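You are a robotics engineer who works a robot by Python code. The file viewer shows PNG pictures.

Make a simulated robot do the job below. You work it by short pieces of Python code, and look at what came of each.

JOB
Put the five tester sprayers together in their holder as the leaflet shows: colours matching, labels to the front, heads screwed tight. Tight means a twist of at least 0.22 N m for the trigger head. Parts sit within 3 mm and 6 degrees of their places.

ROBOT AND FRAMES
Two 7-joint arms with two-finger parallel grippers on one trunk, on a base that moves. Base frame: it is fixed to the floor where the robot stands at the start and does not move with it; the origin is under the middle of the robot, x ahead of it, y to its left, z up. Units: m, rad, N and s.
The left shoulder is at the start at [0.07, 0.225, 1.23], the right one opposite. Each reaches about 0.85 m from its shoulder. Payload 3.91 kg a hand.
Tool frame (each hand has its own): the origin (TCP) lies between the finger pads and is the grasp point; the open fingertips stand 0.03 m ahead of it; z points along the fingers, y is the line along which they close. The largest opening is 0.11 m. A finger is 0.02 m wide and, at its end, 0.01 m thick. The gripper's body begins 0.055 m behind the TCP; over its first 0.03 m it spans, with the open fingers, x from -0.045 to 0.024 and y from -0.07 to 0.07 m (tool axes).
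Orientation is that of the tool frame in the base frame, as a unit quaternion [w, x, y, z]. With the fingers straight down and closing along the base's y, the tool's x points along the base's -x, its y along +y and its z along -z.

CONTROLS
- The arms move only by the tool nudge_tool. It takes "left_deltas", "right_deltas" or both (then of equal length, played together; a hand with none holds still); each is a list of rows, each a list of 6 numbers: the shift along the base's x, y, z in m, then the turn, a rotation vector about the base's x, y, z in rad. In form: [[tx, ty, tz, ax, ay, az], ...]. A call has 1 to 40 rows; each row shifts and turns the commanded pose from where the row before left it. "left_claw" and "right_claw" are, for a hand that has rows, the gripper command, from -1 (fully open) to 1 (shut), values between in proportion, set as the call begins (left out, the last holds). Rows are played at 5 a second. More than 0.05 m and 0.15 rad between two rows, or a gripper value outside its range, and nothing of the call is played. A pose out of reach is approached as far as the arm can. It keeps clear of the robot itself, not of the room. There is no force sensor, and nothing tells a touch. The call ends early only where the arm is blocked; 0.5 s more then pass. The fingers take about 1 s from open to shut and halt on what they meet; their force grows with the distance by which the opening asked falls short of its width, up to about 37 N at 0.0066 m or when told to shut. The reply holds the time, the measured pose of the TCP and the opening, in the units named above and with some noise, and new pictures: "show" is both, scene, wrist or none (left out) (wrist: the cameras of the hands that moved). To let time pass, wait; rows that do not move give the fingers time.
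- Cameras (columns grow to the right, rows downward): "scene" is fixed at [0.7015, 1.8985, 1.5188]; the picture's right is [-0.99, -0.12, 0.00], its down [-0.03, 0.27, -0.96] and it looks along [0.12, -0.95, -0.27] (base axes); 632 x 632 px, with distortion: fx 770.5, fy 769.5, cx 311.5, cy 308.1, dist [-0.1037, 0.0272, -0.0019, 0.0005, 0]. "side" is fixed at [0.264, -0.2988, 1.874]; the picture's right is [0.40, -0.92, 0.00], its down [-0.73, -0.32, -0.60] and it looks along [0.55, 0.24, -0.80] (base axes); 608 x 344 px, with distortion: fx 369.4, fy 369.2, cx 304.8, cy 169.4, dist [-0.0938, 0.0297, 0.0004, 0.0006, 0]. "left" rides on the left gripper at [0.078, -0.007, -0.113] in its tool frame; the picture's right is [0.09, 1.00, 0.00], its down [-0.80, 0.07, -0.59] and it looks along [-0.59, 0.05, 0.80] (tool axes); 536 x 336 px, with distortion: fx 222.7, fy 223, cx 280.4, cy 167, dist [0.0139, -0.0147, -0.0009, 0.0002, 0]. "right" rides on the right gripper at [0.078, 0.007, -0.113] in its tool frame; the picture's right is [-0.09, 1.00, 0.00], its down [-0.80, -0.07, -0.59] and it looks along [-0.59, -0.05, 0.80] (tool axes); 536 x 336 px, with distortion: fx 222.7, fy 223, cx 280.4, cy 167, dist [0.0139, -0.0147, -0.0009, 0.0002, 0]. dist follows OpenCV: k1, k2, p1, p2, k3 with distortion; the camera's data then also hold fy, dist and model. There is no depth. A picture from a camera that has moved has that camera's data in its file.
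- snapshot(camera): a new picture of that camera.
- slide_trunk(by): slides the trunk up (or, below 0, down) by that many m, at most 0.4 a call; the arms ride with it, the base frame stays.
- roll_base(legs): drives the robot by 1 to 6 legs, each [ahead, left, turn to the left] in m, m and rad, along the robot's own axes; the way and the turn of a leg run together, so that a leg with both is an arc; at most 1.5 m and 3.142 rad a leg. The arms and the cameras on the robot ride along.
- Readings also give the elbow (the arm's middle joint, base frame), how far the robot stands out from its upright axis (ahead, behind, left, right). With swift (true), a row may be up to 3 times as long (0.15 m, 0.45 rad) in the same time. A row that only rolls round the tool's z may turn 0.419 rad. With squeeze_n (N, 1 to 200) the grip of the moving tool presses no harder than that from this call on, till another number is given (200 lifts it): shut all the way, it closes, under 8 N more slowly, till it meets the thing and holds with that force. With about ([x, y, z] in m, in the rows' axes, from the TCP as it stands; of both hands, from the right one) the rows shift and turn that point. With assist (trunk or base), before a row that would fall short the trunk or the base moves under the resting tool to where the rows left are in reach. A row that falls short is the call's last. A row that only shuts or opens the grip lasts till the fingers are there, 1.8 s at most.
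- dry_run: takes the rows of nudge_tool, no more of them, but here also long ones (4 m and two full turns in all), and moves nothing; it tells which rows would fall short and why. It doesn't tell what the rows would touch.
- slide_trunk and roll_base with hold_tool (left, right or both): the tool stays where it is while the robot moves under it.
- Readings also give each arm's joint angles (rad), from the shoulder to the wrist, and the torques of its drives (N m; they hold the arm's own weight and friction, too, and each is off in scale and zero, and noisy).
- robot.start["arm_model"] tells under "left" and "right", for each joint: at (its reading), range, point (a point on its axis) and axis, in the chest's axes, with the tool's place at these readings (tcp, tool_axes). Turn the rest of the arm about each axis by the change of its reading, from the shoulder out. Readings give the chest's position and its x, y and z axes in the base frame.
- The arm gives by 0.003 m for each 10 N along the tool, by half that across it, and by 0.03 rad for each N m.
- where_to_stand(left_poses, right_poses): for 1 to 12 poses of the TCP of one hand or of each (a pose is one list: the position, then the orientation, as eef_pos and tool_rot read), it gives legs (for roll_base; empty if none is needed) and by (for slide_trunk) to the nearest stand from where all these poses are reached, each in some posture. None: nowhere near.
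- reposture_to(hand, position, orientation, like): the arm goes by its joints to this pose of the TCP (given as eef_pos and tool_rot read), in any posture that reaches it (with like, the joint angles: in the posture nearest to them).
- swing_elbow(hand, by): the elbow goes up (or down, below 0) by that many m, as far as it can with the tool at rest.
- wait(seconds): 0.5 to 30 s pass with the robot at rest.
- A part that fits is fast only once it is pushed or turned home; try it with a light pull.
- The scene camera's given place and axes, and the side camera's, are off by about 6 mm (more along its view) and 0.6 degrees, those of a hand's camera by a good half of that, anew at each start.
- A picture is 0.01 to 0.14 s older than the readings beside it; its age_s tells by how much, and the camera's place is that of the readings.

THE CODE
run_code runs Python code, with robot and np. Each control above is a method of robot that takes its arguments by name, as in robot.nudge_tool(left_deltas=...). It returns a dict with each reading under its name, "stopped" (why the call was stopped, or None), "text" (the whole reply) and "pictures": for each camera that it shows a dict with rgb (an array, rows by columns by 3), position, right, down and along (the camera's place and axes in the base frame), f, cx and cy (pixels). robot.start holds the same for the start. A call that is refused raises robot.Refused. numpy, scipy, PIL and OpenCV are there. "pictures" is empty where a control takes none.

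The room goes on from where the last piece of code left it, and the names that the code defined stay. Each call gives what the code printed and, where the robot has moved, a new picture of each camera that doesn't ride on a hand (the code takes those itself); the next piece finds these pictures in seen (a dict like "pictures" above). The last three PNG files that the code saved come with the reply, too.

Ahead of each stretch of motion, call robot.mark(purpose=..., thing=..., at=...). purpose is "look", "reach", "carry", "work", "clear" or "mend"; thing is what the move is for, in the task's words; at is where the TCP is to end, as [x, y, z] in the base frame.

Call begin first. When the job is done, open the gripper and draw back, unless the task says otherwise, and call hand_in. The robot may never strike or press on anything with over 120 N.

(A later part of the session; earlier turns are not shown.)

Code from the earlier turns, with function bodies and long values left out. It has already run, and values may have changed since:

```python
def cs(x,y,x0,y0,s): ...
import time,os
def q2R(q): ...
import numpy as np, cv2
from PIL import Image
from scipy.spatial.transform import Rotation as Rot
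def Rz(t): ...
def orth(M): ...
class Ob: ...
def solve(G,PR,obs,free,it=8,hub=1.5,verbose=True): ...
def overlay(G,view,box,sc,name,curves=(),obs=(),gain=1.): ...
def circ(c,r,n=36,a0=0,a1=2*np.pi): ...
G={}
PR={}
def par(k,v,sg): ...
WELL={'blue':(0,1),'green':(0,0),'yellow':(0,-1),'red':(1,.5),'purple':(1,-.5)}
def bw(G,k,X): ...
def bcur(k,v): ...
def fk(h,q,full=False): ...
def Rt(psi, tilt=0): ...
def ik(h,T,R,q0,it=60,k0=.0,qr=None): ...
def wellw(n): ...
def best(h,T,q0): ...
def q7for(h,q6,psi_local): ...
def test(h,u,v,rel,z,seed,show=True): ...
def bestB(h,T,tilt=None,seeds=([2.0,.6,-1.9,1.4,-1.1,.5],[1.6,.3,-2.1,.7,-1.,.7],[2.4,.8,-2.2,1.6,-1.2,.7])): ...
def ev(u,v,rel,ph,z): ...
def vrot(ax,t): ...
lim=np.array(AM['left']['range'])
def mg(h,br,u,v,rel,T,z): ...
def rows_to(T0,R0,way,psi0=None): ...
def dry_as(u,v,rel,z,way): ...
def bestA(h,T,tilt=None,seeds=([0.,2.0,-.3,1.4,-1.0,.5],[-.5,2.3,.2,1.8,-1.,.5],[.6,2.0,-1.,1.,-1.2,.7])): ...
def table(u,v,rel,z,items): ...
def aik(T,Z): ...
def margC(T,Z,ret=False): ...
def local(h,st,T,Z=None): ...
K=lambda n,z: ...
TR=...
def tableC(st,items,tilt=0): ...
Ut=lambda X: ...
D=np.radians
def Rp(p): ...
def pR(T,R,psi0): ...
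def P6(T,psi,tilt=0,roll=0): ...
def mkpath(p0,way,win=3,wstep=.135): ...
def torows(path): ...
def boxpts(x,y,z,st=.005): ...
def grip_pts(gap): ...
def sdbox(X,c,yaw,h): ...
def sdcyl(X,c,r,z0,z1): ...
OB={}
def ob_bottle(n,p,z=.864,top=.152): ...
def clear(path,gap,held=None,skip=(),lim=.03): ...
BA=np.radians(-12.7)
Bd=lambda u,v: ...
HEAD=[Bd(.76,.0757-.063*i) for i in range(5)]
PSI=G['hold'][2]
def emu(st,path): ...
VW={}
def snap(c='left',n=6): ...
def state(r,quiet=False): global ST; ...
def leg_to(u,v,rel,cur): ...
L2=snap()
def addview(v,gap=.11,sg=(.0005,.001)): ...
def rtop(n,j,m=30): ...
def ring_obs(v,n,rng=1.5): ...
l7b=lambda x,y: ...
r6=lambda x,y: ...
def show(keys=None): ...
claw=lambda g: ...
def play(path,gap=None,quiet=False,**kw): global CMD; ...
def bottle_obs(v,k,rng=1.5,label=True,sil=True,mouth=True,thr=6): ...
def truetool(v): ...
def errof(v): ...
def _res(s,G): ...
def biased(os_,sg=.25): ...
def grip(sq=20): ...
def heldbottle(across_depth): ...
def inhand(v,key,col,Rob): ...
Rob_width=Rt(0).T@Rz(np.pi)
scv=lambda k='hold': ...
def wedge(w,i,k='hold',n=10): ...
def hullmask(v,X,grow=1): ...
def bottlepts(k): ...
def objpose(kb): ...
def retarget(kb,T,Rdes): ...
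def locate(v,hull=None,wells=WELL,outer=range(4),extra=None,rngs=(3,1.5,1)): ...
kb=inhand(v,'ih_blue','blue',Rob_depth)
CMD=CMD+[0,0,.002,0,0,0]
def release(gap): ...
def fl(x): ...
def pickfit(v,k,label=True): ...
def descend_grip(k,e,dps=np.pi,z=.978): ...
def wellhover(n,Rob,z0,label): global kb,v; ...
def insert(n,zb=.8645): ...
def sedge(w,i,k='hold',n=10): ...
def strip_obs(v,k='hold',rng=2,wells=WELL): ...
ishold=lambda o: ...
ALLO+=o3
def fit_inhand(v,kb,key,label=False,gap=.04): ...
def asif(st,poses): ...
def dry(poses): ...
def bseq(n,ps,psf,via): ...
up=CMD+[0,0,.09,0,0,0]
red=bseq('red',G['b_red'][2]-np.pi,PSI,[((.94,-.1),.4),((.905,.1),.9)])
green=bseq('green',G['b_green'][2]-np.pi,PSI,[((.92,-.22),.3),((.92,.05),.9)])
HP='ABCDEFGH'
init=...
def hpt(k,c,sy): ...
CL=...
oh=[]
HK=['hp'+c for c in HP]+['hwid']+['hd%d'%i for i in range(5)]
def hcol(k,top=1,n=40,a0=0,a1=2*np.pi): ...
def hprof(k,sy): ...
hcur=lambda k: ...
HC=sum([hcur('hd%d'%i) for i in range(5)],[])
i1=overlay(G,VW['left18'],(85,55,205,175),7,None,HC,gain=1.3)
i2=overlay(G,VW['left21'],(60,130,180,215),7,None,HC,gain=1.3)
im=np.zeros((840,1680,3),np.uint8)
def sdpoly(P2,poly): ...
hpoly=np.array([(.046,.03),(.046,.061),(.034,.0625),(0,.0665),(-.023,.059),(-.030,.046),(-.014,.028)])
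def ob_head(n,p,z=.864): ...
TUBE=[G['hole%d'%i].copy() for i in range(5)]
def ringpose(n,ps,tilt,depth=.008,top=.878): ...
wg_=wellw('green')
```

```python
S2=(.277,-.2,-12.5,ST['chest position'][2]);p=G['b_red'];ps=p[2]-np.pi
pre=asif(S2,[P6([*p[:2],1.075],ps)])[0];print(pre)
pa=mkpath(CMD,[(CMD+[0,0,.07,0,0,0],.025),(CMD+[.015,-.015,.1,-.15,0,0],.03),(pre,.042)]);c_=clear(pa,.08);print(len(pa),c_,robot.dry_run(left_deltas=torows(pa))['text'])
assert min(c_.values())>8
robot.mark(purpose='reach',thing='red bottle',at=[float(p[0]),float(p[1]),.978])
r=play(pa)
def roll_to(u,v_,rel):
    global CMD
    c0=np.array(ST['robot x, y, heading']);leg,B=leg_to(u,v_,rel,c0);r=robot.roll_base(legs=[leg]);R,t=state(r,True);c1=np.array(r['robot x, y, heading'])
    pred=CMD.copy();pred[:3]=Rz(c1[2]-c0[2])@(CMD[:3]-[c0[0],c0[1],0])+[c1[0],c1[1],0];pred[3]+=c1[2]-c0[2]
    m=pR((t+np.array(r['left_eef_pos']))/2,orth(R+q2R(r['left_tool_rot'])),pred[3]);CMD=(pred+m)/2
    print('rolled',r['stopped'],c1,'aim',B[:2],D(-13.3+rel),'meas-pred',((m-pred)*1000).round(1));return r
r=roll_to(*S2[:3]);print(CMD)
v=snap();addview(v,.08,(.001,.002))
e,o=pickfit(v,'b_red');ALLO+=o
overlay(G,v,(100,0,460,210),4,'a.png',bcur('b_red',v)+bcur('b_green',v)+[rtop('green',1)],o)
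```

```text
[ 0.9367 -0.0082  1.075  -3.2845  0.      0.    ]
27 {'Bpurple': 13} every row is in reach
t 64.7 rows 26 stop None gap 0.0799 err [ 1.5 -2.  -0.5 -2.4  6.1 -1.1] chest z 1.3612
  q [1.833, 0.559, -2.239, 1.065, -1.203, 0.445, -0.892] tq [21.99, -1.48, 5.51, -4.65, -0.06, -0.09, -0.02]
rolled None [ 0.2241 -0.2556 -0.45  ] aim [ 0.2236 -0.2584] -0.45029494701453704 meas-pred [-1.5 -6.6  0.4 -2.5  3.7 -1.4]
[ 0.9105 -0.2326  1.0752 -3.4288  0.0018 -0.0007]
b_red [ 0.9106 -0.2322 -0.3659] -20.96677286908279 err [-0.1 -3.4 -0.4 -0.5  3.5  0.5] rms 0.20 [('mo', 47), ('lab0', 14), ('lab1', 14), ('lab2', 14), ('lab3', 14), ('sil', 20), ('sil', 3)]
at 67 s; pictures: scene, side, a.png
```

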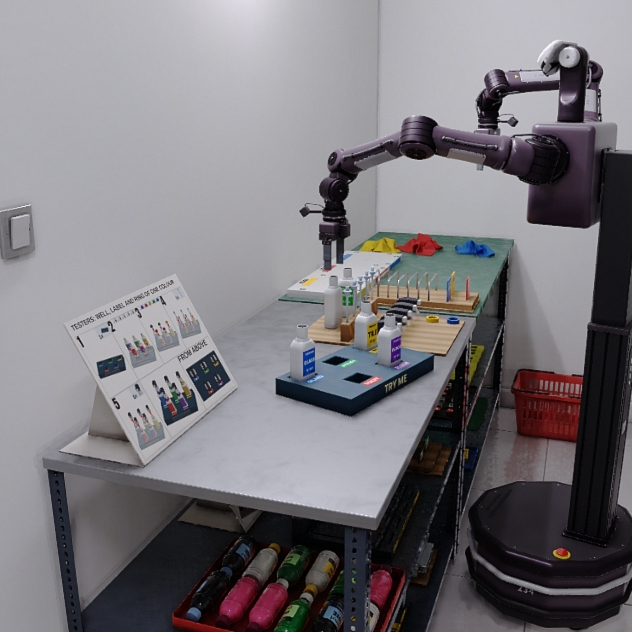

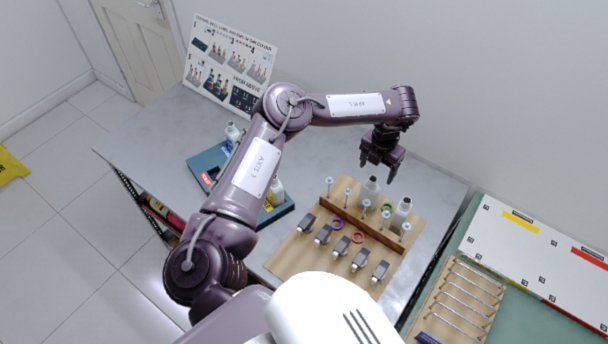

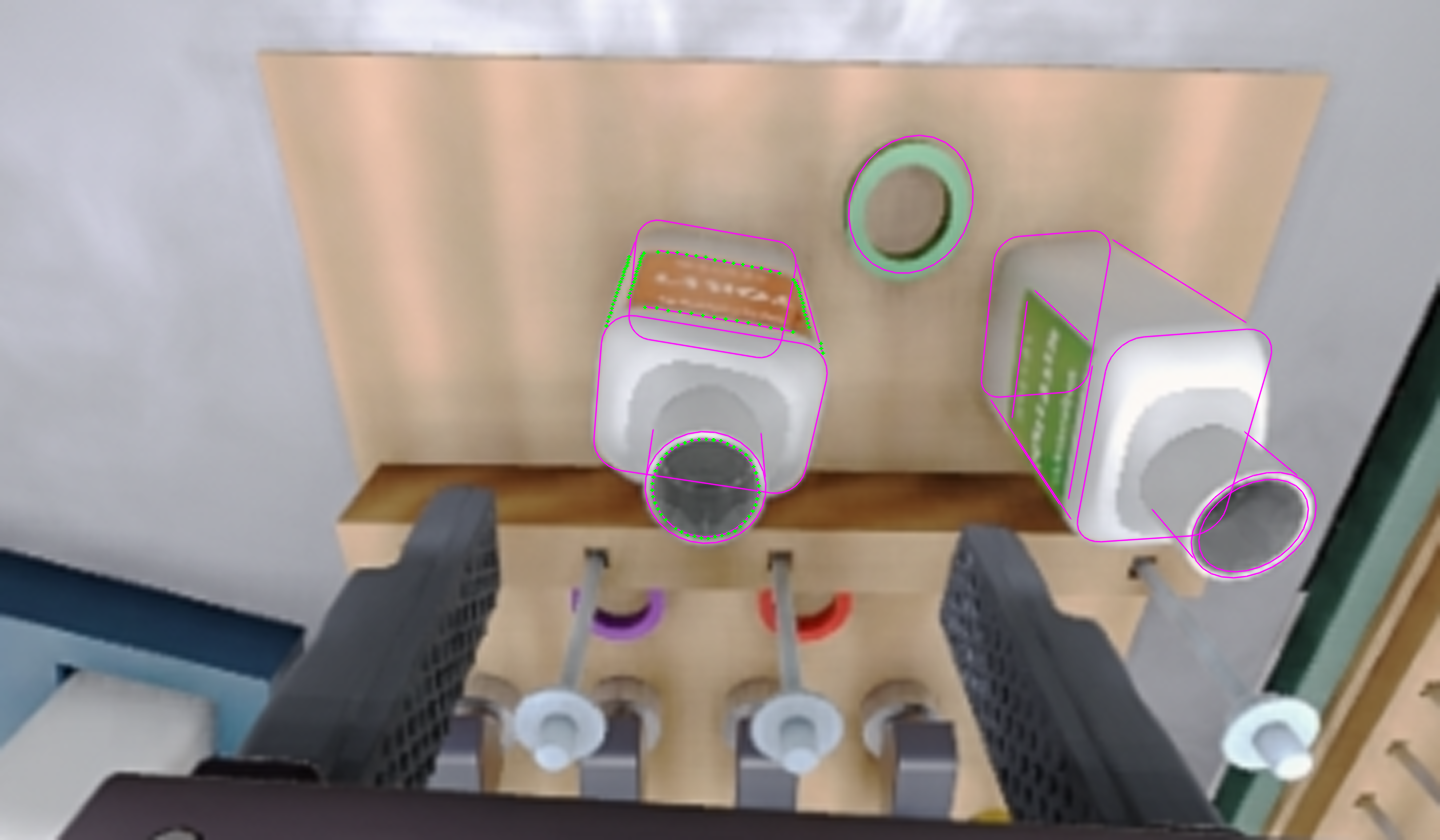

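```python
CMD=CMD+e*[1,1,.5,.5,.5,.5];e=errof(v)
z0=descend_grip('b_red',e);print(z0)
del OB['Bred']
w=wellw('red');psf=G['hold'][2];ps=CMD[3]
pa=mkpath(CMD,[(CMD+[.003,0,.025,0,0,0],.02),(P6([.935,-.17,1.035],ps+.4),.03),(P6([.935,-.03,1.037],ps+1.3),.04),(P6([.895,.11,1.037],psf-.9),.04),(P6([.815,.243,1.035],psf-.05),.04),(P6([*w[:2],1.027],psf),.02)])
c_=clear(pa,.056,heldbottle(0));print(len(pa),c_,robot.dry_run(left_deltas=torows(pa))['text'])
assert min(x for k_,x in c_.items() if k_!='*board')>10
robot.mark(purpose='carry',thing='red bottle',at=[float(w[0]),float(w[1]),.978])
r=play(pa)
def wellhover(n,Rob,z0,label):
    global kb,v
    v=snap();addview(v,ST['left_finger_gap'],(.001,.002))
    par('ih_'+n,np.zeros(6),[.001,.0003,.0007,.0015,.0015,.002]);kb=inhand(v,'ih_'+n,n,Rob);kb.z0=z0
    for m in WELL:
        if 'B_'+m in G:hullmask(v,bottlepts('B_'+m),2)
    o=locate(v,bottlepts(kb))
    oi=fit_inhand(v,kb,'ih_'+n,label)
    Rb_,tb=objpose(kb);w=wellw(n);print('bottom-well',(tb-w)*1000,Rot.from_matrix(Rb_@Rz(G['hold'][2]+np.pi).T).as_rotvec()*1000)
    overlay(G,v,(110,0,450,210),4,'a.png',bcur(kb,v)+scv(),o+oi);return o
o=wellhover('red',Rob_width,z0,True);ALLO+=o
```

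```text
{'Bred': 12}
t 68.5 rows 7 stop None gap 0.0799 err [ 0.9  2.3 -0.9 -0.2 -1.7  2.7] chest z 1.3611
  q [1.616, 0.532, -2.21, 0.953, -1.059, 0.374, -0.976] tq [21.33, -0.96, 4.46, -4.16, 0.08, 0.02, -0.07]
gap 0.0563 t 70.6 [20.05, -1.14, 3.91, -4.47, -0.06, 0.09, -0.07]
0.11403418297585599
27 {'*rack': 29, '*holder': 18, '*board': 2} every row is in reach
t 76.8 rows 26 stop None gap 0.0563 err [-0.3  2.4  0.9  0.1 -2.2 -2.5] chest z 1.3647
  q [1.538, 1.553, -1.841, 0.929, -1.326, 0.18, 0.888] tq [7.59, 0.61, 5.85, -2.14, -0.09, 0.0, -0.04]
view left24 n 104 rms 0.19 corr [-0.7 -0.3  0.2 -1.5  0.5  0.5] err [-0.8  1.8  0.3 -0.3 -2.4 -2.8]
ih_red [ 0.2  0.2  1.3 -0.1 -1.5 -0.2] [('sil', 17, 0.21), ('sil', 8, -0.51), ('arc', 12, 0.34), ('lab', 12, 0.36), ('lab', 14, 0.12), ('lab', 14, -0.09), ('lab', 14, 0.05)]
bottom-well [-1.1215  1.8173 14.7145] [-1.7871  2.1752 -0.086 ]
at 77 s; pictures: scene, side, a.png
```

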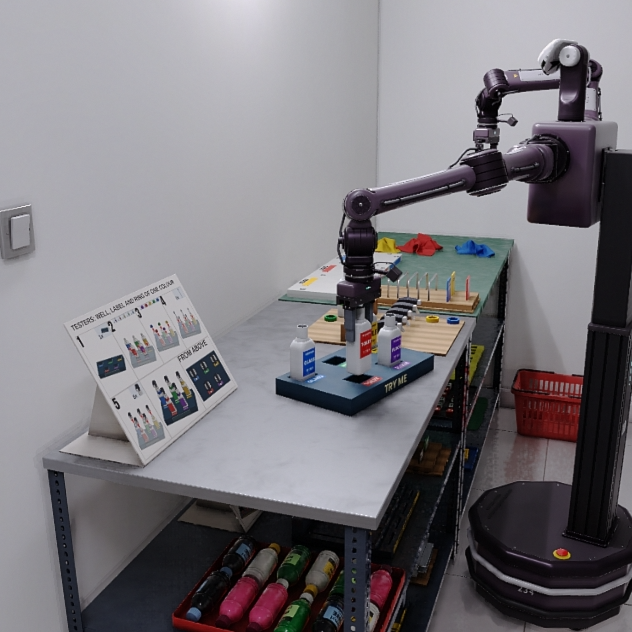

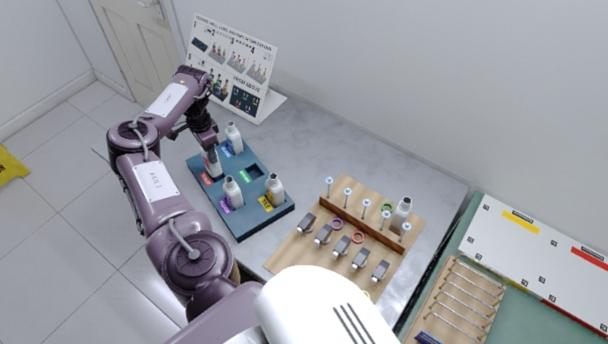

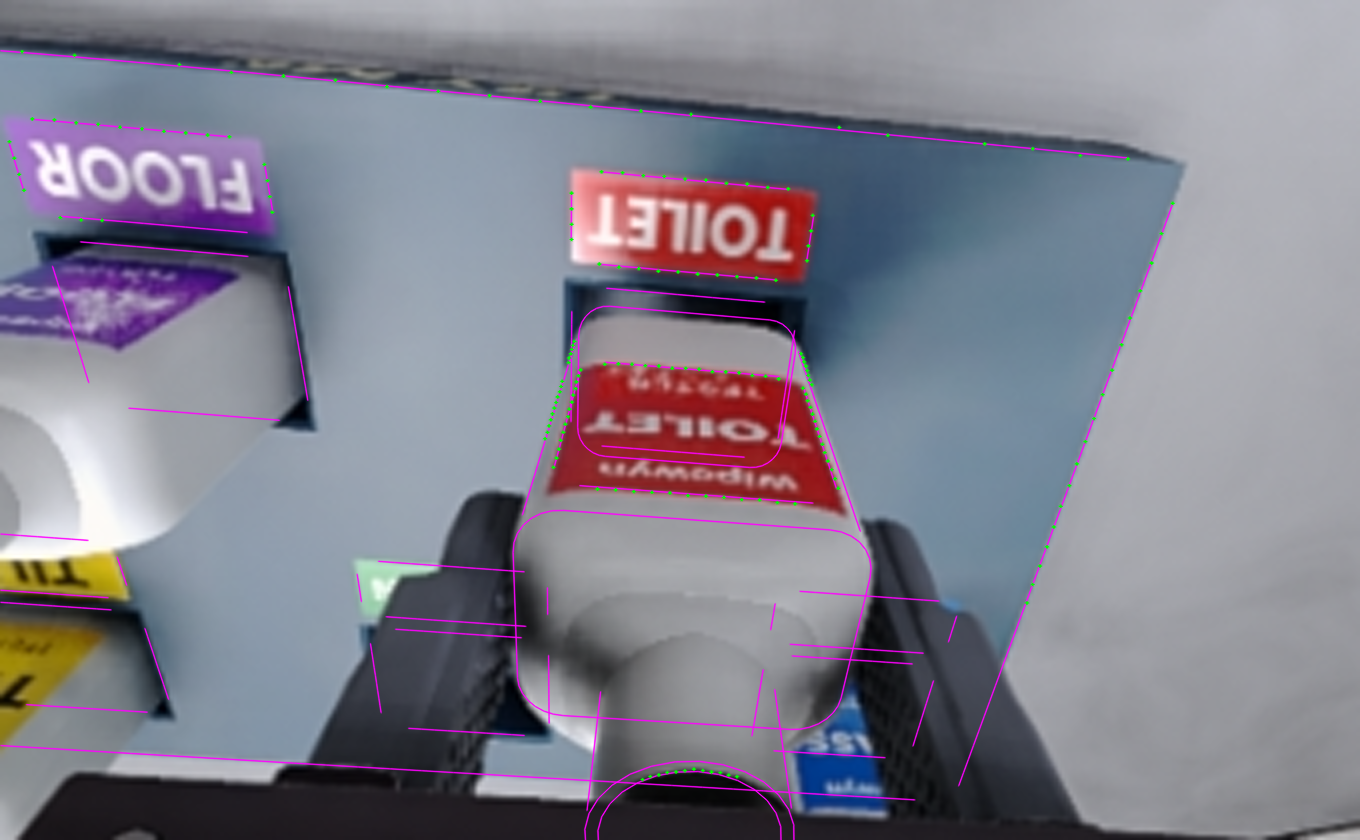

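```python
tb=insert('red',.864);assert tb[2]<.868
CMD=CMD+[0,.001,0,0,0,0]
robot.mark(purpose='clear',thing='red bottle',at=fl(CMD+[0,0,.085,0,0,0]))
release(.074)
p=G['b_green'];ps=p[2]-np.pi;ob_bottle('green',p.copy())
hov=P6([*p[:2],1.066],ps)
print(clear(np.array([hov,P6([*p[:2],.978],ps)]),.074))
pa=mkpath(CMD,[(CMD+[0,0,.07,0,0,0],.025),(CMD+[.01,-.03,.097,-.05,0,0],.03),(P6([p[0],p[1]+.02,1.078],ps),.045),(hov,.02)]);c_=clear(pa,.074);print(len(pa),c_,robot.dry_run(left_deltas=torows(pa))['text'])
assert min(c_.values())>7
robot.mark(purpose='reach',thing='green bottle',at=[float(p[0]),float(p[1]),.978])
r=play(pa)
v=snap();addview(v,.074,(.001,.002))
e,o=pickfit(v,'b_green');ALLO+=o
overlay(G,v,(140,0,420,210),4,'a.png',bcur('b_green',v)+[rtop('green',1)],o)
```

```text
t 78.9 rows 9 stop None gap 0.0563 err [-1.3  2.5 -0.8 -1.3 -2.8 -2.1] chest z 1.3647
  q [1.391, 1.494, -1.911, 0.911, -1.138, 0.297, 0.976] tq [8.31, 1.97, 5.5, -3.47, 0.47, 0.24, -0.09]
view left25 n 84 rms 0.21 corr [-0.6  1.1  0.2 -0.2  1.7  1.6] err [-0.9  1.1 -0.1 -1.2 -2.7 -3.3]
ih_red [ 0.4  0.2  1.  -1.1 -1.3 -0.9] [('sil', 16, 0.3), ('sil', 20, -0.49), ('arc', 12, 0.35), ('lab', 12, 0.37), ('lab', 14, -0.01), ('lab', 14, -0.1), ('lab', 14, 0.06)]
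bottom [0.8056 0.2576 0.8639] [ -0.3227  -0.5148 -33.3036] [ 0.6247  0.1819 -0.2061]
open 0.0737 t 80.2
{'Bgreen': 10, 'T3': 12, 'T4': 13}
21 {'T2': 27, 'T3': 24, 'T4': 30, 'Byellow': 27, 'Bred': 10} left hand would fall short: row 17, 18, 19, 20 (row 17: joint 1, 2 at its end (1 is at the shoulder); short by 0.042 m and 0.087 rad; another posture of the arm reaches the last pose; with assist the robot looks for a place from which the rows are in reach)
t 87.1 rows 20 stop None gap 0.0737 err [-10.4 102.4  14.9 161.3   0.6   4.4] chest z 1.3637
  q [-1.145, 2.546, 0.737, 1.367, -1.056, 0.449, 1.225] tq [20.1, 2.34, 5.62, -5.53, 0.08, 0.05, -0.05]
Traceback (most recent call last):
  File "code54", line 14, in <module>
    e,o=pickfit(v,'b_green');ALLO+=o
        ~~~~~~~^^^^^^^^^^^^^
  File "code41", line 5, in pickfit
    o=biased(bottle_obs(v,k,rr,label=label));solve(G,PR,o,['v_'+v.name,k,'e_'+v.name],verbose=False)
                                             ~~~~~^^^^^^^^^^^^^^^^^^^^^^^^^^^^^^^^^^^^^^^^^^^^^^^^^^
KeyError: 'e_left26'
at 87 s; pictures: scene, side
```

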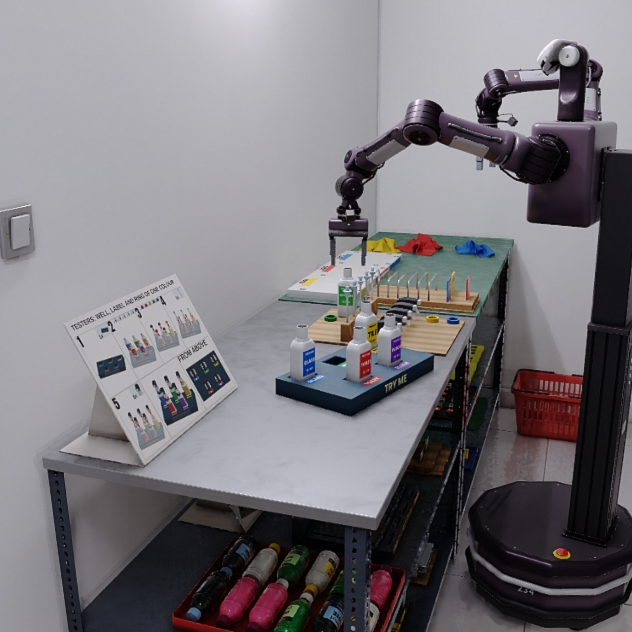

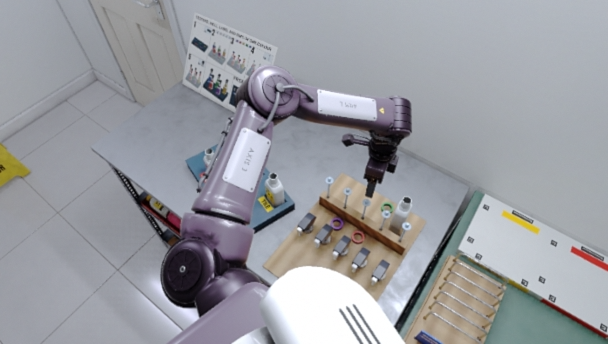

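```python
print(CMD,r['m'],r['text'][:300])
_play=play
def play(path,gap=None,quiet=False,**kw):
    t=robot.dry_run(left_deltas=torows(path))['text']
    assert 'every row' in t,t
    return _play(path,gap,quiet,**kw)
def margA(T,Z,ret=False):
    Q=aik(T,Z).copy();Q[...,0]=(Q[...,0]+2*np.pi)%(2*np.pi)-np.pi;Q[...,1]=np.pi-Q[...,1];Q[...,2]=(Q[...,2]+2*np.pi)%(2*np.pi)-np.pi
    m=np.minimum(Q-lim[:6,0],lim[:6,1]-Q);m[...,3]-=.25;m=np.minimum(m.min(-1),Q[...,1]-1.5)
    m[~((Q[...,0]<1.3)&(Q[...,2]>-1.9)&(Q[...,4]<.1)&(Q[...,5]>-1))]=-1;m[np.isnan(m)]=-1
    return (m.max(1),Q[np.arange(len(Q)),m.argmax(1)]) if ret else m.max(1)
Zv=np.array([0,0,-1.]);Zt=Rt(BA,D(18))[:,2]
TA={'b_green':[(K('bgreen',.975),Zv),(K('bgreen',1.07),Zv),(K('wg',1.07),Zv),(K('wg',.975),Zv)],
'r_green':[(K('rgreen',.9),Zv),(K('rgreen',1.07),Zv),(K('wg',1.07),Zv),(K('wg',1.02),Zv)],
'r_pr':[(K('rpur',.9),Zt),(K('rpur',1.07),Zt),(K('rred',.9),Zt),(K('rred',1.07),Zt)]+[(K(w_,z),Rt(D(20),D(18))[:,2]) for w_ in('wp','wr') for z in(1.02,1.08)],
'r_by':[(K('rblue',.9),Zv),(K('rblue',.97),Zv),(K('ryel',.9),Zv),(K('ryel',.97),Zv)]+[(K(w_,z),Zv) for w_ in('wb','wy') for z in(1.02,1.08)],
'tube':[(x,Zv) for x in TR['tube']],'head':[(x,Zv) for x in TR['head']]}
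AT=np.array([x[0] for t_ in TA.values() for x in t_]);AZ=np.array([x[1] for t_ in TA.values() for x in t_]);ia=np.cumsum([0]+[len(x) for x in TA.values()])
ZS=np.arange(1.24,1.445,.04);sts=[(u,v_,rel) for u in(.275,.24,.2,.16) for rel in range(-90,-24,10) for v_ in np.arange(-.25,.21,.05)]
t0=time.time();M=np.array([[margA(*local('left',(*st,z),AT,AZ)) for z in ZS] for st in sts]);print(time.time()-t0)
per=np.stack([M[:,:,ia[i]:ia[i+1]].min(2) for i in range(len(TA))],-1);pm=per.max(1)
for idx in([0],[0,1],[0,1,2],[3],[0,1,2,3],[4],[5],[4,5],[3,4,5],[0,1,2,4,5],[0,1,2,3,4,5]):
    print([list(TA)[i] for i in idx])
    for j in np.argsort(-pm[:,idx].min(1))[:2]:print('   ',np.round(sts[j],2),pm[j].round(2),ZS[per[j].argmax(0)])
```

```text
[ 0.8787 -0.3425  1.066  -1.7046  0.      0.    ] [ 0.8682 -0.2401  1.0809 -1.5433  0.0006  0.0044] time: 87.1
left_eef_pos: [0.8688, -0.2406, 1.0806]
left_tool_rot: [0.002, 0.697, 0.717, 0.001]
left_finger_gap: 0.0737
left_joint angles: [-1.145, 2.546, 0.737, 1.367, -1.056, 0.449, 1.225]
left_joint torques: [20.1, 2.34, 5.62, -5.53, 0.08, 0.05, -0.05]
left_elbow: [0.6675, -0.0495, 1.4543]
left ha
16.696776390075684
['b_green']
    [  0.28  -0.25 -40.  ] [ 0.38  0.33 -0.1  -1.   -1.   -1.  ] [1.28 1.24 1.28 1.24 1.24 1.24]
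    [  0.24  -0.25 -40.  ] [ 0.36  0.2  -0.   -1.   -1.   -1.  ] [1.28 1.24 1.28 1.24 1.24 1.24]
['b_green', 'r_green']
    [  0.24  -0.2  -50.  ] [ 0.34  0.36 -0.25 -1.   -1.   -1.  ] [1.24 1.24 1.28 1.24 1.24 1.24]
    [  0.28  -0.25 -40.  ] [ 0.38  0.33 -0.1  -1.   -1.   -1.  ] [1.28 1.24 1.28 1.24 1.24 1.24]
['b_green', 'r_green', 'r_pr']
    [  0.28  -0.25 -30.  ] [ 0.23  0.11  0.07 -1.   -1.   -1.  ] [1.24 1.24 1.32 1.24 1.24 1.24]
    [  0.24  -0.2  -40.  ] [ 0.27  0.15  0.02 -1.   -1.   -1.  ] [1.24 1.24 1.32 1.24 1.24 1.24]
['r_by']
    [  0.16   0.05 -60.  ] [ 0.08 -0.17 -0.14  0.17 -0.16 -0.07] [1.24 1.24 1.32 1.24 1.32 1.32]
    [  0.16  -0.05 -50.  ] [ 0.07 -0.17 -0.05  0.13  0.01  0.06] [1.24 1.24 1.32 1.28 1.32 1.32]
['b_green', 'r_green', 'r_pr', 'r_by']
    [  0.24  -0.1  -40.  ] [ 0.14  0.03 -0.05 -0.04  0.01  0.04] [1.24 1.24 1.36 1.28 1.4  1.32]
    [  0.24  -0.05 -40.  ] [ 0.04 -0.04 -0.08 -0.   -0.02  0.01] [1.24 1.24 1.32 1.24 1.36 1.28]
['tube']
    [  0.24  -0.15 -30.  ] [ 0.01 -0.09  0.11 -0.03  0.06  0.11] [1.24 1.24 1.28 1.28 1.28 1.24]
    [  0.2  -0.1 -40. ] [ 0.05 -0.09  0.02  0.05  0.05  0.1 ] [1.24 1.24 1.32 1.28 1.32 1.28]
['head']
    [  0.28  -0.2  -30.  ] [ 0.17  0.06  0.01 -0.16  0.05  0.13] [1.24 1.24 1.32 1.32 1.32 1.28]
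    [  0.24  -0.15 -30.  ] [ 0.01 -0.09  0.11 -0.03  0.06  0.11] [1.24 1.24 1.28 1.28 1.28 1.24]
['tube', 'head']
    [  0.24  -0.15 -30.  ] [ 0.01 -0.09  0.11 -0.03  0.06  0.11] [1.24 1.24 1.28 1.28 1.28 1.24]
    [  0.2  -0.1 -40. ] [ 0.05 -0.09  0.02  0.05  0.05  0.1 ] [1.24 1.24 1.32 1.28 1.32 1.28]
['r_by', 'tube', 'head']
    [  0.2  -0.1 -40. ] [ 0.05 -0.09  0.02  0.05  0.05  0.1 ] [1.24 1.24 1.32 1.28 1.32 1.28]
    [  0.2   -0.05 -40.  ] [-0.09 -0.15  0.05  0.03  0.01  0.05] [1.24 1.24 1.28 1.24 1.28 1.24]
['b_green', 'r_green', 'r_pr', 'tube', 'head']
    [  0.28  -0.2  -30.  ] [ 0.17  0.06  0.01 -0.16  0.05  0.13] [1.24 1.24 1.32 1.32 1.32 1.28]
    [  0.28  -0.15 -30.  ] [ 0.08 -0.01  0.   -0.1   0.05  0.06] [1.24 1.24 1.32 1.28 1.32 1.28]
['b_green', 'r_green', 'r_pr', 'r_by', 'tube', 'head']
    [  0.24  -0.1  -40.  ] [ 0.14  0.03 -0.05 -0.04  0.01  0.04] [1.24 1.24 1.36 1.28 1.4  1.32]
    [  0.24  -0.05 -40.  ] [ 0.04 -0.04 -0.08 -0.   -0.02  0.01] [1.24 1.24 1.32 1.24 1.36 1.28]
at 87 s; pictures: none, as the robot has not moved
```

```python
CMDold=CMD.copy();CMD=r['m'].copy()
t=robot.dry_run(left_deltas=[[0,0,0,0,0,0]])['text'];print('zero row:',t)
p=G['b_green'];ps=p[2]-np.pi
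green=bseq('green',ps,PSI,[((.92,-.22),.3),((.92,.05),.9)]);green[-1][2]=1.06
def rg(tl,ps=BA-np.pi):
    g=ringpose('green',ps,-D(tl));return [g+[0,0,.17,0,0,0],g,g+[0,0,.17,0,0,0],P6([*wg_[:2],1.07],D(-150),-D(tl)),P6([*wg_[:2],1.01],D(-150),-D(tl)),P6([*wg_[:2],1.07],D(-150),-D(tl))]
for st in[(.277,-.2,-25),(.277,-.2,-30),(.277,-.2,-35),(.277,-.2,-40),(.277,-.25,-25),(.277,-.25,-32)]:
    for z in(1.3637,1.32,1.28):
        print(st,z,dry(asif((*st,z),[CMD]+green))[:60],'|',dry(asif((*st,z),[CMD]+green+rg(6)))[:60])
```

```text
zero row: every row is in reach
(0.277, -0.2, -25) 1.3637 SHORT: row 3, 4, 9 (row 3: joint 1, 2 at its end (1 is at th | SHORT: row 3, 4, 9, 10, 12, 13 (row 3: joint 1, 2 at its end
(0.277, -0.2, -25) 1.32 SHORT: row 3 (row 3: joint 1, 2 at its end (1 is at the shou | SHORT: row 3, 12, 13 (row 3: joint 1, 2 at its end (1 is at 
(0.277, -0.2, -25) 1.28 every row is in reach | SHORT: row 12 (row 12: joint 1, 2 at its end (1 is at the sh
(0.277, -0.2, -30) 1.3637 SHORT: row 3 (row 3: joint 1, 2 at its end (1 is at the shou | SHORT: row 3, 12, 13 (row 3: joint 1, 2 at its end (1 is at 
(0.277, -0.2, -30) 1.32 every row is in reach | SHORT: row 12 (row 12: joint 1, 2 at its end (1 is at the sh
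(0.277, -0.2, -30) 1.28 every row is in reach | every row is in reach
(0.277, -0.2, -35) 1.3637 every row is in reach | SHORT: row 12, 13 (row 12: joint 1 at its end (1 is at the s
(0.277, -0.2, -35) 1.32 every row is in reach | SHORT: row 12 (row 12: joint 1 at its end (1 is at the shoul
(0.277, -0.2, -35) 1.28 every row is in reach | every row is in reach
(0.277, -0.2, -40) 1.3637 every row is in reach | SHORT: row 12 (row 12: joint 1 at its end (1 is at the shoul
(0.277, -0.2, -40) 1.32 every row is in reach | every row is in reach
(0.277, -0.2, -40) 1.28 every row is in reach | every row is in reach
(0.277, -0.25, -25) 1.3637 SHORT: row 3 (row 3: joint 1, 2 at its end (1 is at the shou | SHORT: row 3, 12, 13 (row 3: joint 1, 2 at its end (1 is at 
(0.277, -0.25, -25) 1.32 every row is in reach | SHORT: row 12 (row 12: joint 1, 2 at its end (1 is at the sh
(0.277, -0.25, -25) 1.28 every row is in reach | SHORT: row 12 (row 12: joint 1, 2 at its end (1 is at the sh
(0.277, -0.25, -32) 1.3637 every row is in reach | SHORT: row 12, 13 (row 12: joint 1 at its end (1 is at the s
(0.277, -0.25, -32) 1.32 every row is in reach | SHORT: row 12 (row 12: joint 1 at its end (1 is at the shoul
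(0.277, -0.25, -32) 1.28 every row is in reach | every row is in reach
at 87 s; pictures: scene, side
```

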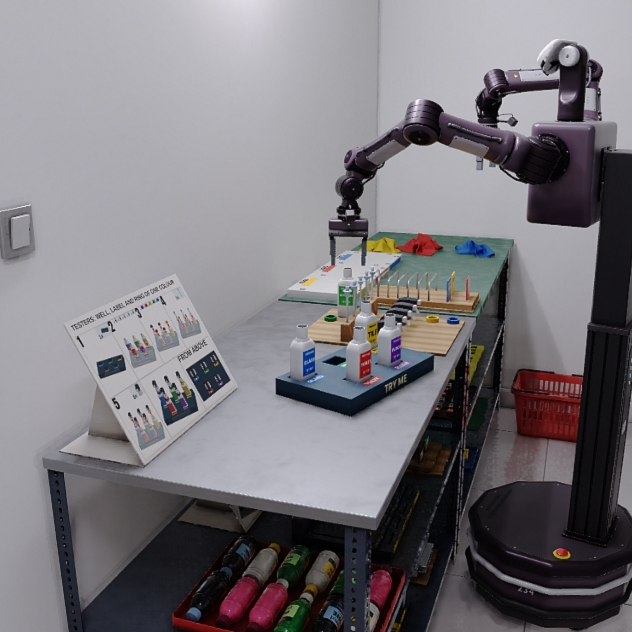

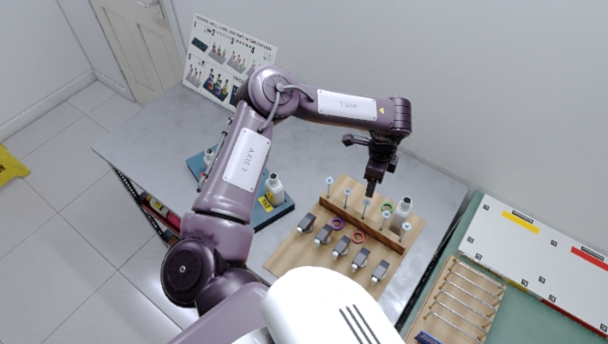

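```python
def margA(T,Z,ret=False):
    Q=aik(T,Z).copy();Q[...,0]=(Q[...,0]+2*np.pi)%(2*np.pi)-np.pi;Q[...,1]=np.pi-Q[...,1];Q[...,2]=(Q[...,2]+2*np.pi)%(2*np.pi)-np.pi
    Q=np.concatenate([Q,aik(T,Z)],1)
    m=np.minimum(Q-lim[:6,0],lim[:6,1]-Q);m[...,3]-=.2;m=m.min(-1)
    m[~((Q[...,0]<1.0)&(Q[...,1]>1.3)&(Q[...,2]>-1.9)&(Q[...,4]<.1)&(Q[...,5]>-1))]=-1;m[np.isnan(m)]=-1
    return (m.max(1),Q[np.arange(len(Q)),m.argmax(1)]) if ret else m.max(1)
def tableA(st,items):
    hd=D(-13.3+st[2]);B=Rz(D(-13.3))@[st[0],st[1],0];sh=B+Rz(hd)@[.068,.225,0];print('stand',st)
    for it in items:
        n,z=it[:2];Z=it[2] if len(it)>2 else Zv;T=np.array(K(n,z));az=np.arctan2(*(T-sh)[1::-1]);o=[]
        for zz in(1.24,1.28,1.32,1.36,1.40,1.44):
            m,q=margA(*local('left',(*st[:3],zz),T,Z),True);o.append(m[0])
            if abs(zz-st[3])<.001:qq=q[0]
        print('%7s %.2f az %4d r %.2f'%(n,z,np.degrees(az-hd),np.linalg.norm((T-sh)[:2])),np.round(o,2),qq.round(2),np.degrees(-q7for('left',np.nan_to_num(qq),-hd)).round())
items=[('bgreen',.975),('rgreen',.9),('rpur',.9,Zt),('rred',.9,Zt),('rred',1.07,Zt),('rblue',.9),('ryel',.9),('ryel',1.),('t5',1.03),('t5',1.12),('t1',1.12),('h5',.925),('h5',1.),('h1',.925),('h1',1.05)]+[(w_,z) for w_ in('wb','wg','wy','wr','wp') for z in(1.02,1.12,1.2)]
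tableA((.24,-.15,-35,1.32),items)
ZS=np.arange(1.24,1.445,.04);sts=[(u,v_,rel) for u in(.275,.25,.225,.2) for rel in range(-60,-24,5) for v_ in np.arange(-.22,.0,.03)]
t0=time.time();M=np.array([[margA(*local('left',(*st,z),AT,AZ)) for z in ZS] for st in sts]);print(time.time()-t0)
per=np.stack([M[:,:,ia[i]:ia[i+1]].min(2) for i in range(len(TA))],-1);pm=per.max(1)
for idx in([0,1,2],[3],[4],[5],[4,5],[2,3,4,5],[0,1,2,4,5],[0,1,2,3,4,5]):
    print([list(TA)[i] for i in idx])
    for j in np.argsort(-pm[:,idx].min(1))[:2]:print('   ',np.round(sts[j],3),pm[j].round(2),ZS[per[j].argmax(0)])
```

```text
stand (0.24, -0.15, -35, 1.32)
 bgreen 0.97 az   21 r 0.52 [ 0.12  0.07  0.   -0.08 -0.19 -0.32] [-1.15  2.55  0.29  1.27 -0.62  0.6 ] 179.0
 rgreen 0.90 az   27 r 0.55 [ 0.01 -0.1  -0.23 -0.38 -0.55 -0.77] [-1.38  2.65 -0.04  1.02 -0.06  0.71] 162.0
   rpur 0.90 az   38 r 0.40 [ 0.31  0.4   0.48  0.56  0.65 -0.34] [-0.45  1.31  0.06  1.84 -0.98 -0.54] -139.0
   rred 0.90 az   27 r 0.41 [ 0.33  0.37  0.49 -0.04 -0.2  -0.35] [ 0.83  1.34 -1.3   1.82 -0.98 -0.52] -156.0
   rred 1.07 az   27 r 0.41 [0.22 0.22 0.25 0.28 0.31 0.33] [-0.47  1.85  0.33  2.07 -1.22 -0.15] -173.0
  rblue 0.90 az   -5 r 0.26 [ 0.    0.04 -0.06 -0.16 -0.26 -0.37] [-1.21  2.61  0.45  2.16 -0.62 -0.18] 144.0
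   ryel 0.90 az    2 r 0.30 [ 0.15  0.09 -0.01 -0.12 -0.23 -0.34] [-1.16  2.56  0.39  2.03 -0.58 -0.04] 153.0
   ryel 1.00 az    2 r 0.30 [ 0.08  0.1   0.13  0.14  0.03 -0.06] [-1.01  2.25  0.67  2.19 -1.02  0.04] 156.0
     t5 1.03 az   14 r 0.47 [ 0.21  0.19  0.14  0.08  0.   -0.08] [-1.    2.43  0.53  1.55 -0.94  0.44] 179.0
     t5 1.12 az   14 r 0.47 [0.12 0.17 0.21 0.2  0.15 0.09] [-0.9   2.35  0.73  1.53 -1.26  0.47] -174.0
     t1 1.12 az   46 r 0.45 [0.26 0.33 0.39 0.45 0.51 0.57] [-0.13  2.18 -0.29  1.68 -1.06  0.55] -150.0
     h5 0.93 az    9 r 0.38 [ 0.21  0.13  0.05 -0.06 -0.16 -0.27] [-1.1   2.52  0.38  1.83 -0.62  0.16] 161.0
     h5 1.00 az    9 r 0.38 [ 0.3   0.26  0.2   0.12  0.03 -0.06] [-0.95  2.35  0.53  1.93 -0.9   0.21] 165.0
     h1 0.93 az   50 r 0.35 [0.3  0.36 0.42 0.5  0.59 0.7 ] [ 0.86  1.73 -1.42  1.89 -1.02 -0.07] -147.0
     h1 1.05 az   50 r 0.35 [0.22 0.23 0.25 0.29 0.35 0.41] [ 0.57  1.98 -0.87  2.06 -1.18  0.19] -153.0
     wb 1.02 az   83 r 0.63 [ 0.46  0.42  0.35 -0.25 -1.   -1.  ] [-0.68  1.76 -0.87  0.59 -0.02  1.13] -144.0
     wb 1.12 az   83 r 0.63 [0.42 0.46 0.46 0.44 0.39 0.22] [-0.31  1.96 -1.24  0.7  -0.02  1.24] -144.0
     wb 1.20 az   83 r 0.63 [0.23 0.35 0.42 0.46 0.46 0.44] [-0.24  2.05 -1.3   0.66 -0.02  1.38] -144.0
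     wg 1.02 az   77 r 0.52 [0.45 0.51 0.58 0.66 0.75 0.84] [ 0.36  1.98 -1.2   1.31 -0.86  0.57] -117.0
     wg 1.12 az   77 r 0.52 [0.29 0.35 0.41 0.48 0.54 0.62] [ 0.33  2.15 -1.05  1.33 -1.06  0.68] -112.0
     wg 1.20 az   77 r 0.52 [0.17 0.23 0.29 0.35 0.41 0.48] [ 0.23  2.27 -0.94  1.26 -1.18  0.83] -107.0
     wy 1.02 az   67 r 0.41 [0.34 0.41 0.49 0.56 0.61 0.69] [ 0.63  2.08 -1.21  1.8  -0.98  0.28] -132.0
     wy 1.12 az   67 r 0.41 [0.19 0.25 0.31 0.37 0.45 0.53] [ 0.57  2.25 -0.99  1.83 -1.14  0.47] -131.0
     wy 1.20 az   67 r 0.41 [0.06 0.13 0.19 0.25 0.31 0.37] [ 0.5   2.38 -0.82  1.79 -1.26  0.64] -127.0
     wr 1.02 az   90 r 0.53 [0.38 0.44 0.5  0.57 0.67 0.79] [ 0.82  2.06 -1.65  1.2  -0.94  0.57] -99.0
     wr 1.12 az   90 r 0.53 [0.26 0.31 0.36 0.41 0.47 0.54] [ 0.62  2.21 -1.4   1.22 -1.1   0.7 ] -95.0
     wr 1.20 az   90 r 0.53 [0.19 0.22 0.26 0.31 0.36 0.41] [ 0.42  2.3  -1.27  1.17 -1.18  0.88] -91.0
     wp 1.02 az   85 r 0.41 [0.17 0.21 0.26 0.35 0.46 0.58] [ 0.99  2.3  -1.6   1.79 -1.02  0.26] -113.0
     wp 1.12 az   85 r 0.41 [0.05 0.1  0.15 0.18 0.23 0.3 ] [ 0.98  2.42 -1.32  1.81 -1.3   0.38] -110.0
     wp 1.20 az   85 r 0.41 [-0.05  0.01  0.05  0.1   0.15  0.18] [ 0.8   2.52 -1.12  1.77 -1.38  0.57] -107.0
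27.40010976791382
['b_green', 'r_green', 'r_pr']
    [  0.275  -0.22  -30.   ] [ 0.2   0.08  0.13 -1.   -1.   -1.  ] [1.24 1.24 1.36 1.24 1.24 1.24]
    [  0.275  -0.19  -30.   ] [ 0.15  0.05  0.1  -0.08  0.07  0.12] [1.24 1.24 1.36 1.32 1.32 1.28]
['r_by']
    [  0.2   -0.01 -50.  ] [ 0.09 -0.05 -0.15  0.12 -0.07 -0.07] [1.24 1.24 1.32 1.24 1.4  1.32]
    [  0.2   -0.01 -55.  ] [ 0.18  0.04 -0.29  0.11 -0.23 -0.17] [1.24 1.24 1.28 1.28 1.32 1.32]
['tube']
    [  0.275  -0.19  -25.   ] [ 0.04 -0.05  0.06 -0.08  0.08  0.12] [1.24 1.24 1.32 1.28 1.28 1.24]
    [  0.225  -0.13  -35.   ] [ 0.04 -0.06  0.03  0.01  0.07  0.08] [1.24 1.24 1.32 1.28 1.32 1.28]
['head']
    [  0.225  -0.16  -35.   ] [ 0.1  -0.03  0.03 -0.02 -0.04  0.13] [1.24 1.24 1.32 1.28 1.28 1.28]
    [  0.25  -0.19 -30.  ] [ 0.1  -0.02  0.07 -0.1  -1.    0.13] [1.24 1.24 1.32 1.28 1.24 1.28]
['tube', 'head']
    [  0.275  -0.19  -25.   ] [ 0.04 -0.05  0.06 -0.08  0.08  0.12] [1.24 1.24 1.32 1.28 1.28 1.24]
    [  0.225  -0.13  -35.   ] [ 0.04 -0.06  0.03  0.01  0.07  0.08] [1.24 1.24 1.32 1.28 1.32 1.28]
['r_pr', 'r_by', 'tube', 'head']
    [  0.2   -0.13 -35.  ] [-0.02 -0.14  0.06  0.07  0.07  0.13] [1.24 1.24 1.28 1.24 1.28 1.24]
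    [  0.2   -0.07 -40.  ] [-0.02 -0.12  0.02  0.07  0.02  0.05] [1.24 1.24 1.32 1.24 1.32 1.24]
['b_green', 'r_green', 'r_pr', 'tube', 'head']
    [  0.275  -0.19  -30.   ] [ 0.15  0.05  0.1  -0.08  0.07  0.12] [1.24 1.24 1.36 1.32 1.32 1.28]
    [  0.25  -0.16 -35.  ] [ 0.16  0.05  0.08 -0.06  0.04  0.09] [1.24 1.24 1.36 1.32 1.32 1.28]
['b_green', 'r_green', 'r_pr', 'r_by', 'tube', 'head']
    [  0.25  -0.1  -35.  ] [ 0.04 -0.04 -0.04  0.01  0.02  0.04] [1.24 1.24 1.32 1.24 1.32 1.28]
    [  0.25  -0.1  -40.  ] [ 0.16  0.06 -0.04 -0.01 -0.02 -0.02] [1.24 1.24 1.36 1.28 1.4  1.32]
at 87 s; pictures: none, as the robot has not moved
```

```python
def sync(r):
    global CMD
    R,t=state(r,True);m=pR((t+np.array(r['left_eef_pos']))/2,orth(R+q2R(r['left_tool_rot'])),CMD[3])
    print('sync',r['stopped'],'moved',((m-CMD)*1000).round(1),r['robot x, y, heading'],'chest',r['chest position'][2],'q',r['left_joint angles']);return m
robot.mark(purpose='mend',thing='green bottle',at=fl(CMD))
leg,B=leg_to(.277,-.2,-35,np.array(ST['robot x, y, heading']));leg[0]=leg[1]=0.;print(leg)
r=robot.roll_base(legs=[leg],hold_tool='left');m=sync(r)
r=robot.slide_trunk(by=float(1.28-ST['chest position'][2]),hold_tool='left');m=sync(r);CMD=m
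p=G['b_green'];ps=p[2]-np.pi;hov=P6([*p[:2],1.066],ps)
pa=mkpath(CMD,[(P6([p[0],p[1]+.02,1.075],ps),.035),(hov,.02)]);c_=clear(pa,.074);print(c_);assert min(c_.values())>7
robot.mark(purpose='reach',thing='green bottle',at=[float(p[0]),float(p[1]),.978])
r=play(pa)
v=snap();addview(v,.074,(.001,.002))
e,o=pickfit(v,'b_green');ALLO+=o
overlay(G,v,(140,0,420,210),4,'a.png',bcur('b_green',v)+[rtop('green',1)],o)
```

```text
[0.0, 0.0, -0.3929940287132611]
sync None moved [ 1.8 -1.6 -0.5 -9.6 -0.1  1. ] [0.2232, -0.2525, -0.849] chest 1.3647 q [-0.689, 1.805, 0.466, 1.653, -1.314, 0.154, 1.098]
sync None moved [ 0.6  0.1  0.4 -8.8  0.5  1.8] [0.2233, -0.2525, -0.847] chest 1.2813 q [-0.393, 1.88, 0.344, 1.665, -1.471, 0.271, 1.087]
{'T2': 29, 'T3': 24, 'T4': 30}
t 94.4 rows 6 stop None gap 0.0737 err [-1.3 -0.9 -2.   5.3 -2.7 -0.2] chest z 1.2785
  q [-0.724, 2.253, 0.422, 1.545, -1.155, 0.501, 1.185] tq [15.85, 7.64, 6.16, -5.1, 0.02, -0.06, -0.04]
b_green [ 0.8788 -0.3424  1.4412] 82.57443488956433 err [-0.9 -1.5 -2.8  5.4 -0.8  0.2] rms 0.22 [('mo', 44), ('lab0', 14), ('lab1', 14), ('lab2', 14), ('lab3', 14), ('sil', 20), ('sil', 4)]
at 94 s; pictures: scene, side, a.png
```

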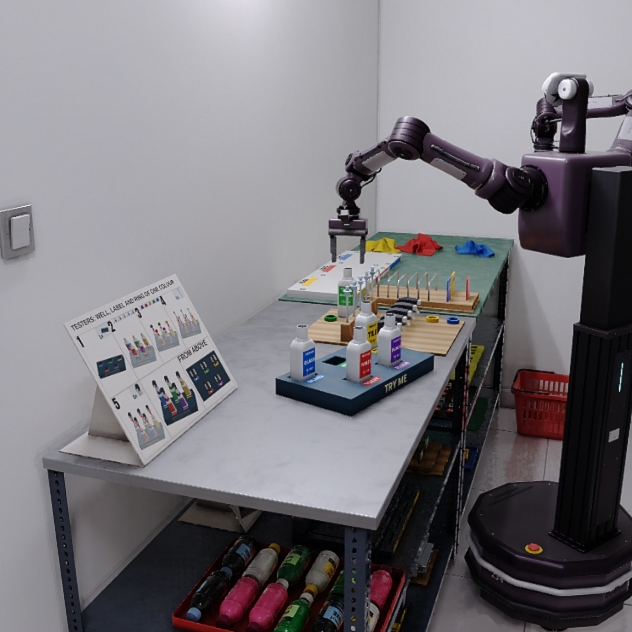

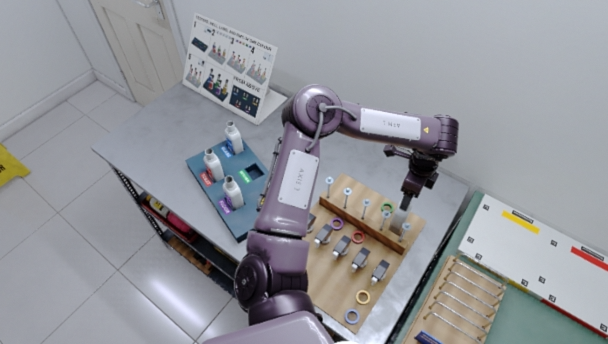

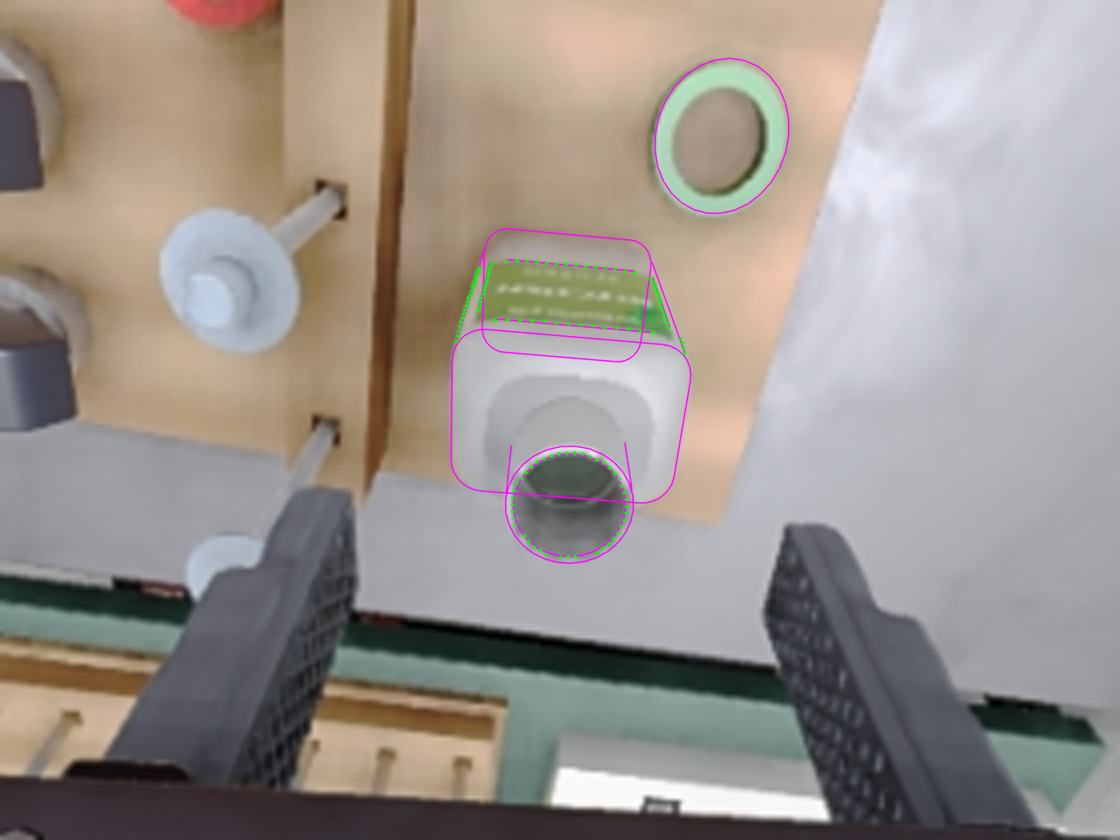

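```python
CMD=CMD+e*[.7,.7,.6,.5,.5,.5];e=errof(v)
z0=descend_grip('b_green',e);print(z0)
del OB['Bgreen']
w=wellw('green');psf=G['hold'][2];ps=CMD[3]
pa=mkpath(CMD,[(CMD+[.004,0,.025,0,0,0],.02),(P6([.91,-.29,1.035],ps+.1),.03),(P6([.94,-.12,1.037],ps+.5),.042),(P6([.91,.04,1.037],psf-.25),.042),(P6([.872,.135,1.035],psf),.04),(P6([*w[:2],1.027],psf),.02)])
c_=clear(pa,.056,heldbottle(0));print(len(pa),c_)
assert min(x for k_,x in c_.items() if k_!='*board')>10
robot.mark(purpose='carry',thing='green bottle',at=[float(w[0]),float(w[1]),.978])
r=play(pa)
o=wellhover('green',Rob_width,z0,True);ALLO+=o
```

```text
{'Bgreen': 10, 'T3': 12, 'T4': 13}
t 96.2 rows 7 stop None gap 0.0737 err [ 0.2  0.3  0.7 -6.4 -3.2 -2. ] chest z 1.2785
  q [-0.934, 2.241, 0.431, 1.518, -0.974, 0.407, 1.23] tq [16.06, 6.04, 5.57, -5.11, 0.14, 0.04, -0.08]
gap 0.0562 t 97.7 [16.67, 6.07, 5.62, -4.29, 0.01, -0.07, -0.03]
0.1150657524027654
18 {'T0': 23, 'T1': 30, 'T3': 14, 'T4': 14, '*T0': 30, '*T3': 29, '*rack': 25, '*holder': 18, '*board': 3}
t 102.0 rows 17 stop None gap 0.0562 err [ 1.8 -0.2  0.1 -6.2 -4.8  3.1] chest z 1.2801
  q [0.555, 2.093, -1.335, 1.274, -0.997, 0.613, 1.312] tq [0.13, 18.33, 4.85, -7.2, -0.07, 0.08, -0.05]
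view left28 n 99 rms 0.12 corr [-0.7 -0.3 -0.9 -0.1  1.1  1.3] err [ 1.2 -1.2  0.5 -6.4 -4.7  1.7]
ih_green [-0.8  0.1  1.1 -0.6 -1.6 -0.2] [('sil', 17, 0.18), ('sil', 7, -0.48), ('arc', 12, 0.33), ('lab', 13, 0.41), ('lab', 14, 0.1), ('lab', 14, -0.07), ('lab', 14, 0.06)]
bottom-well [ 1.8447 -1.0726 14.1348] [ 3.611   1.4508 -6.1367]
at 102 s; pictures: scene, side, a.png
```

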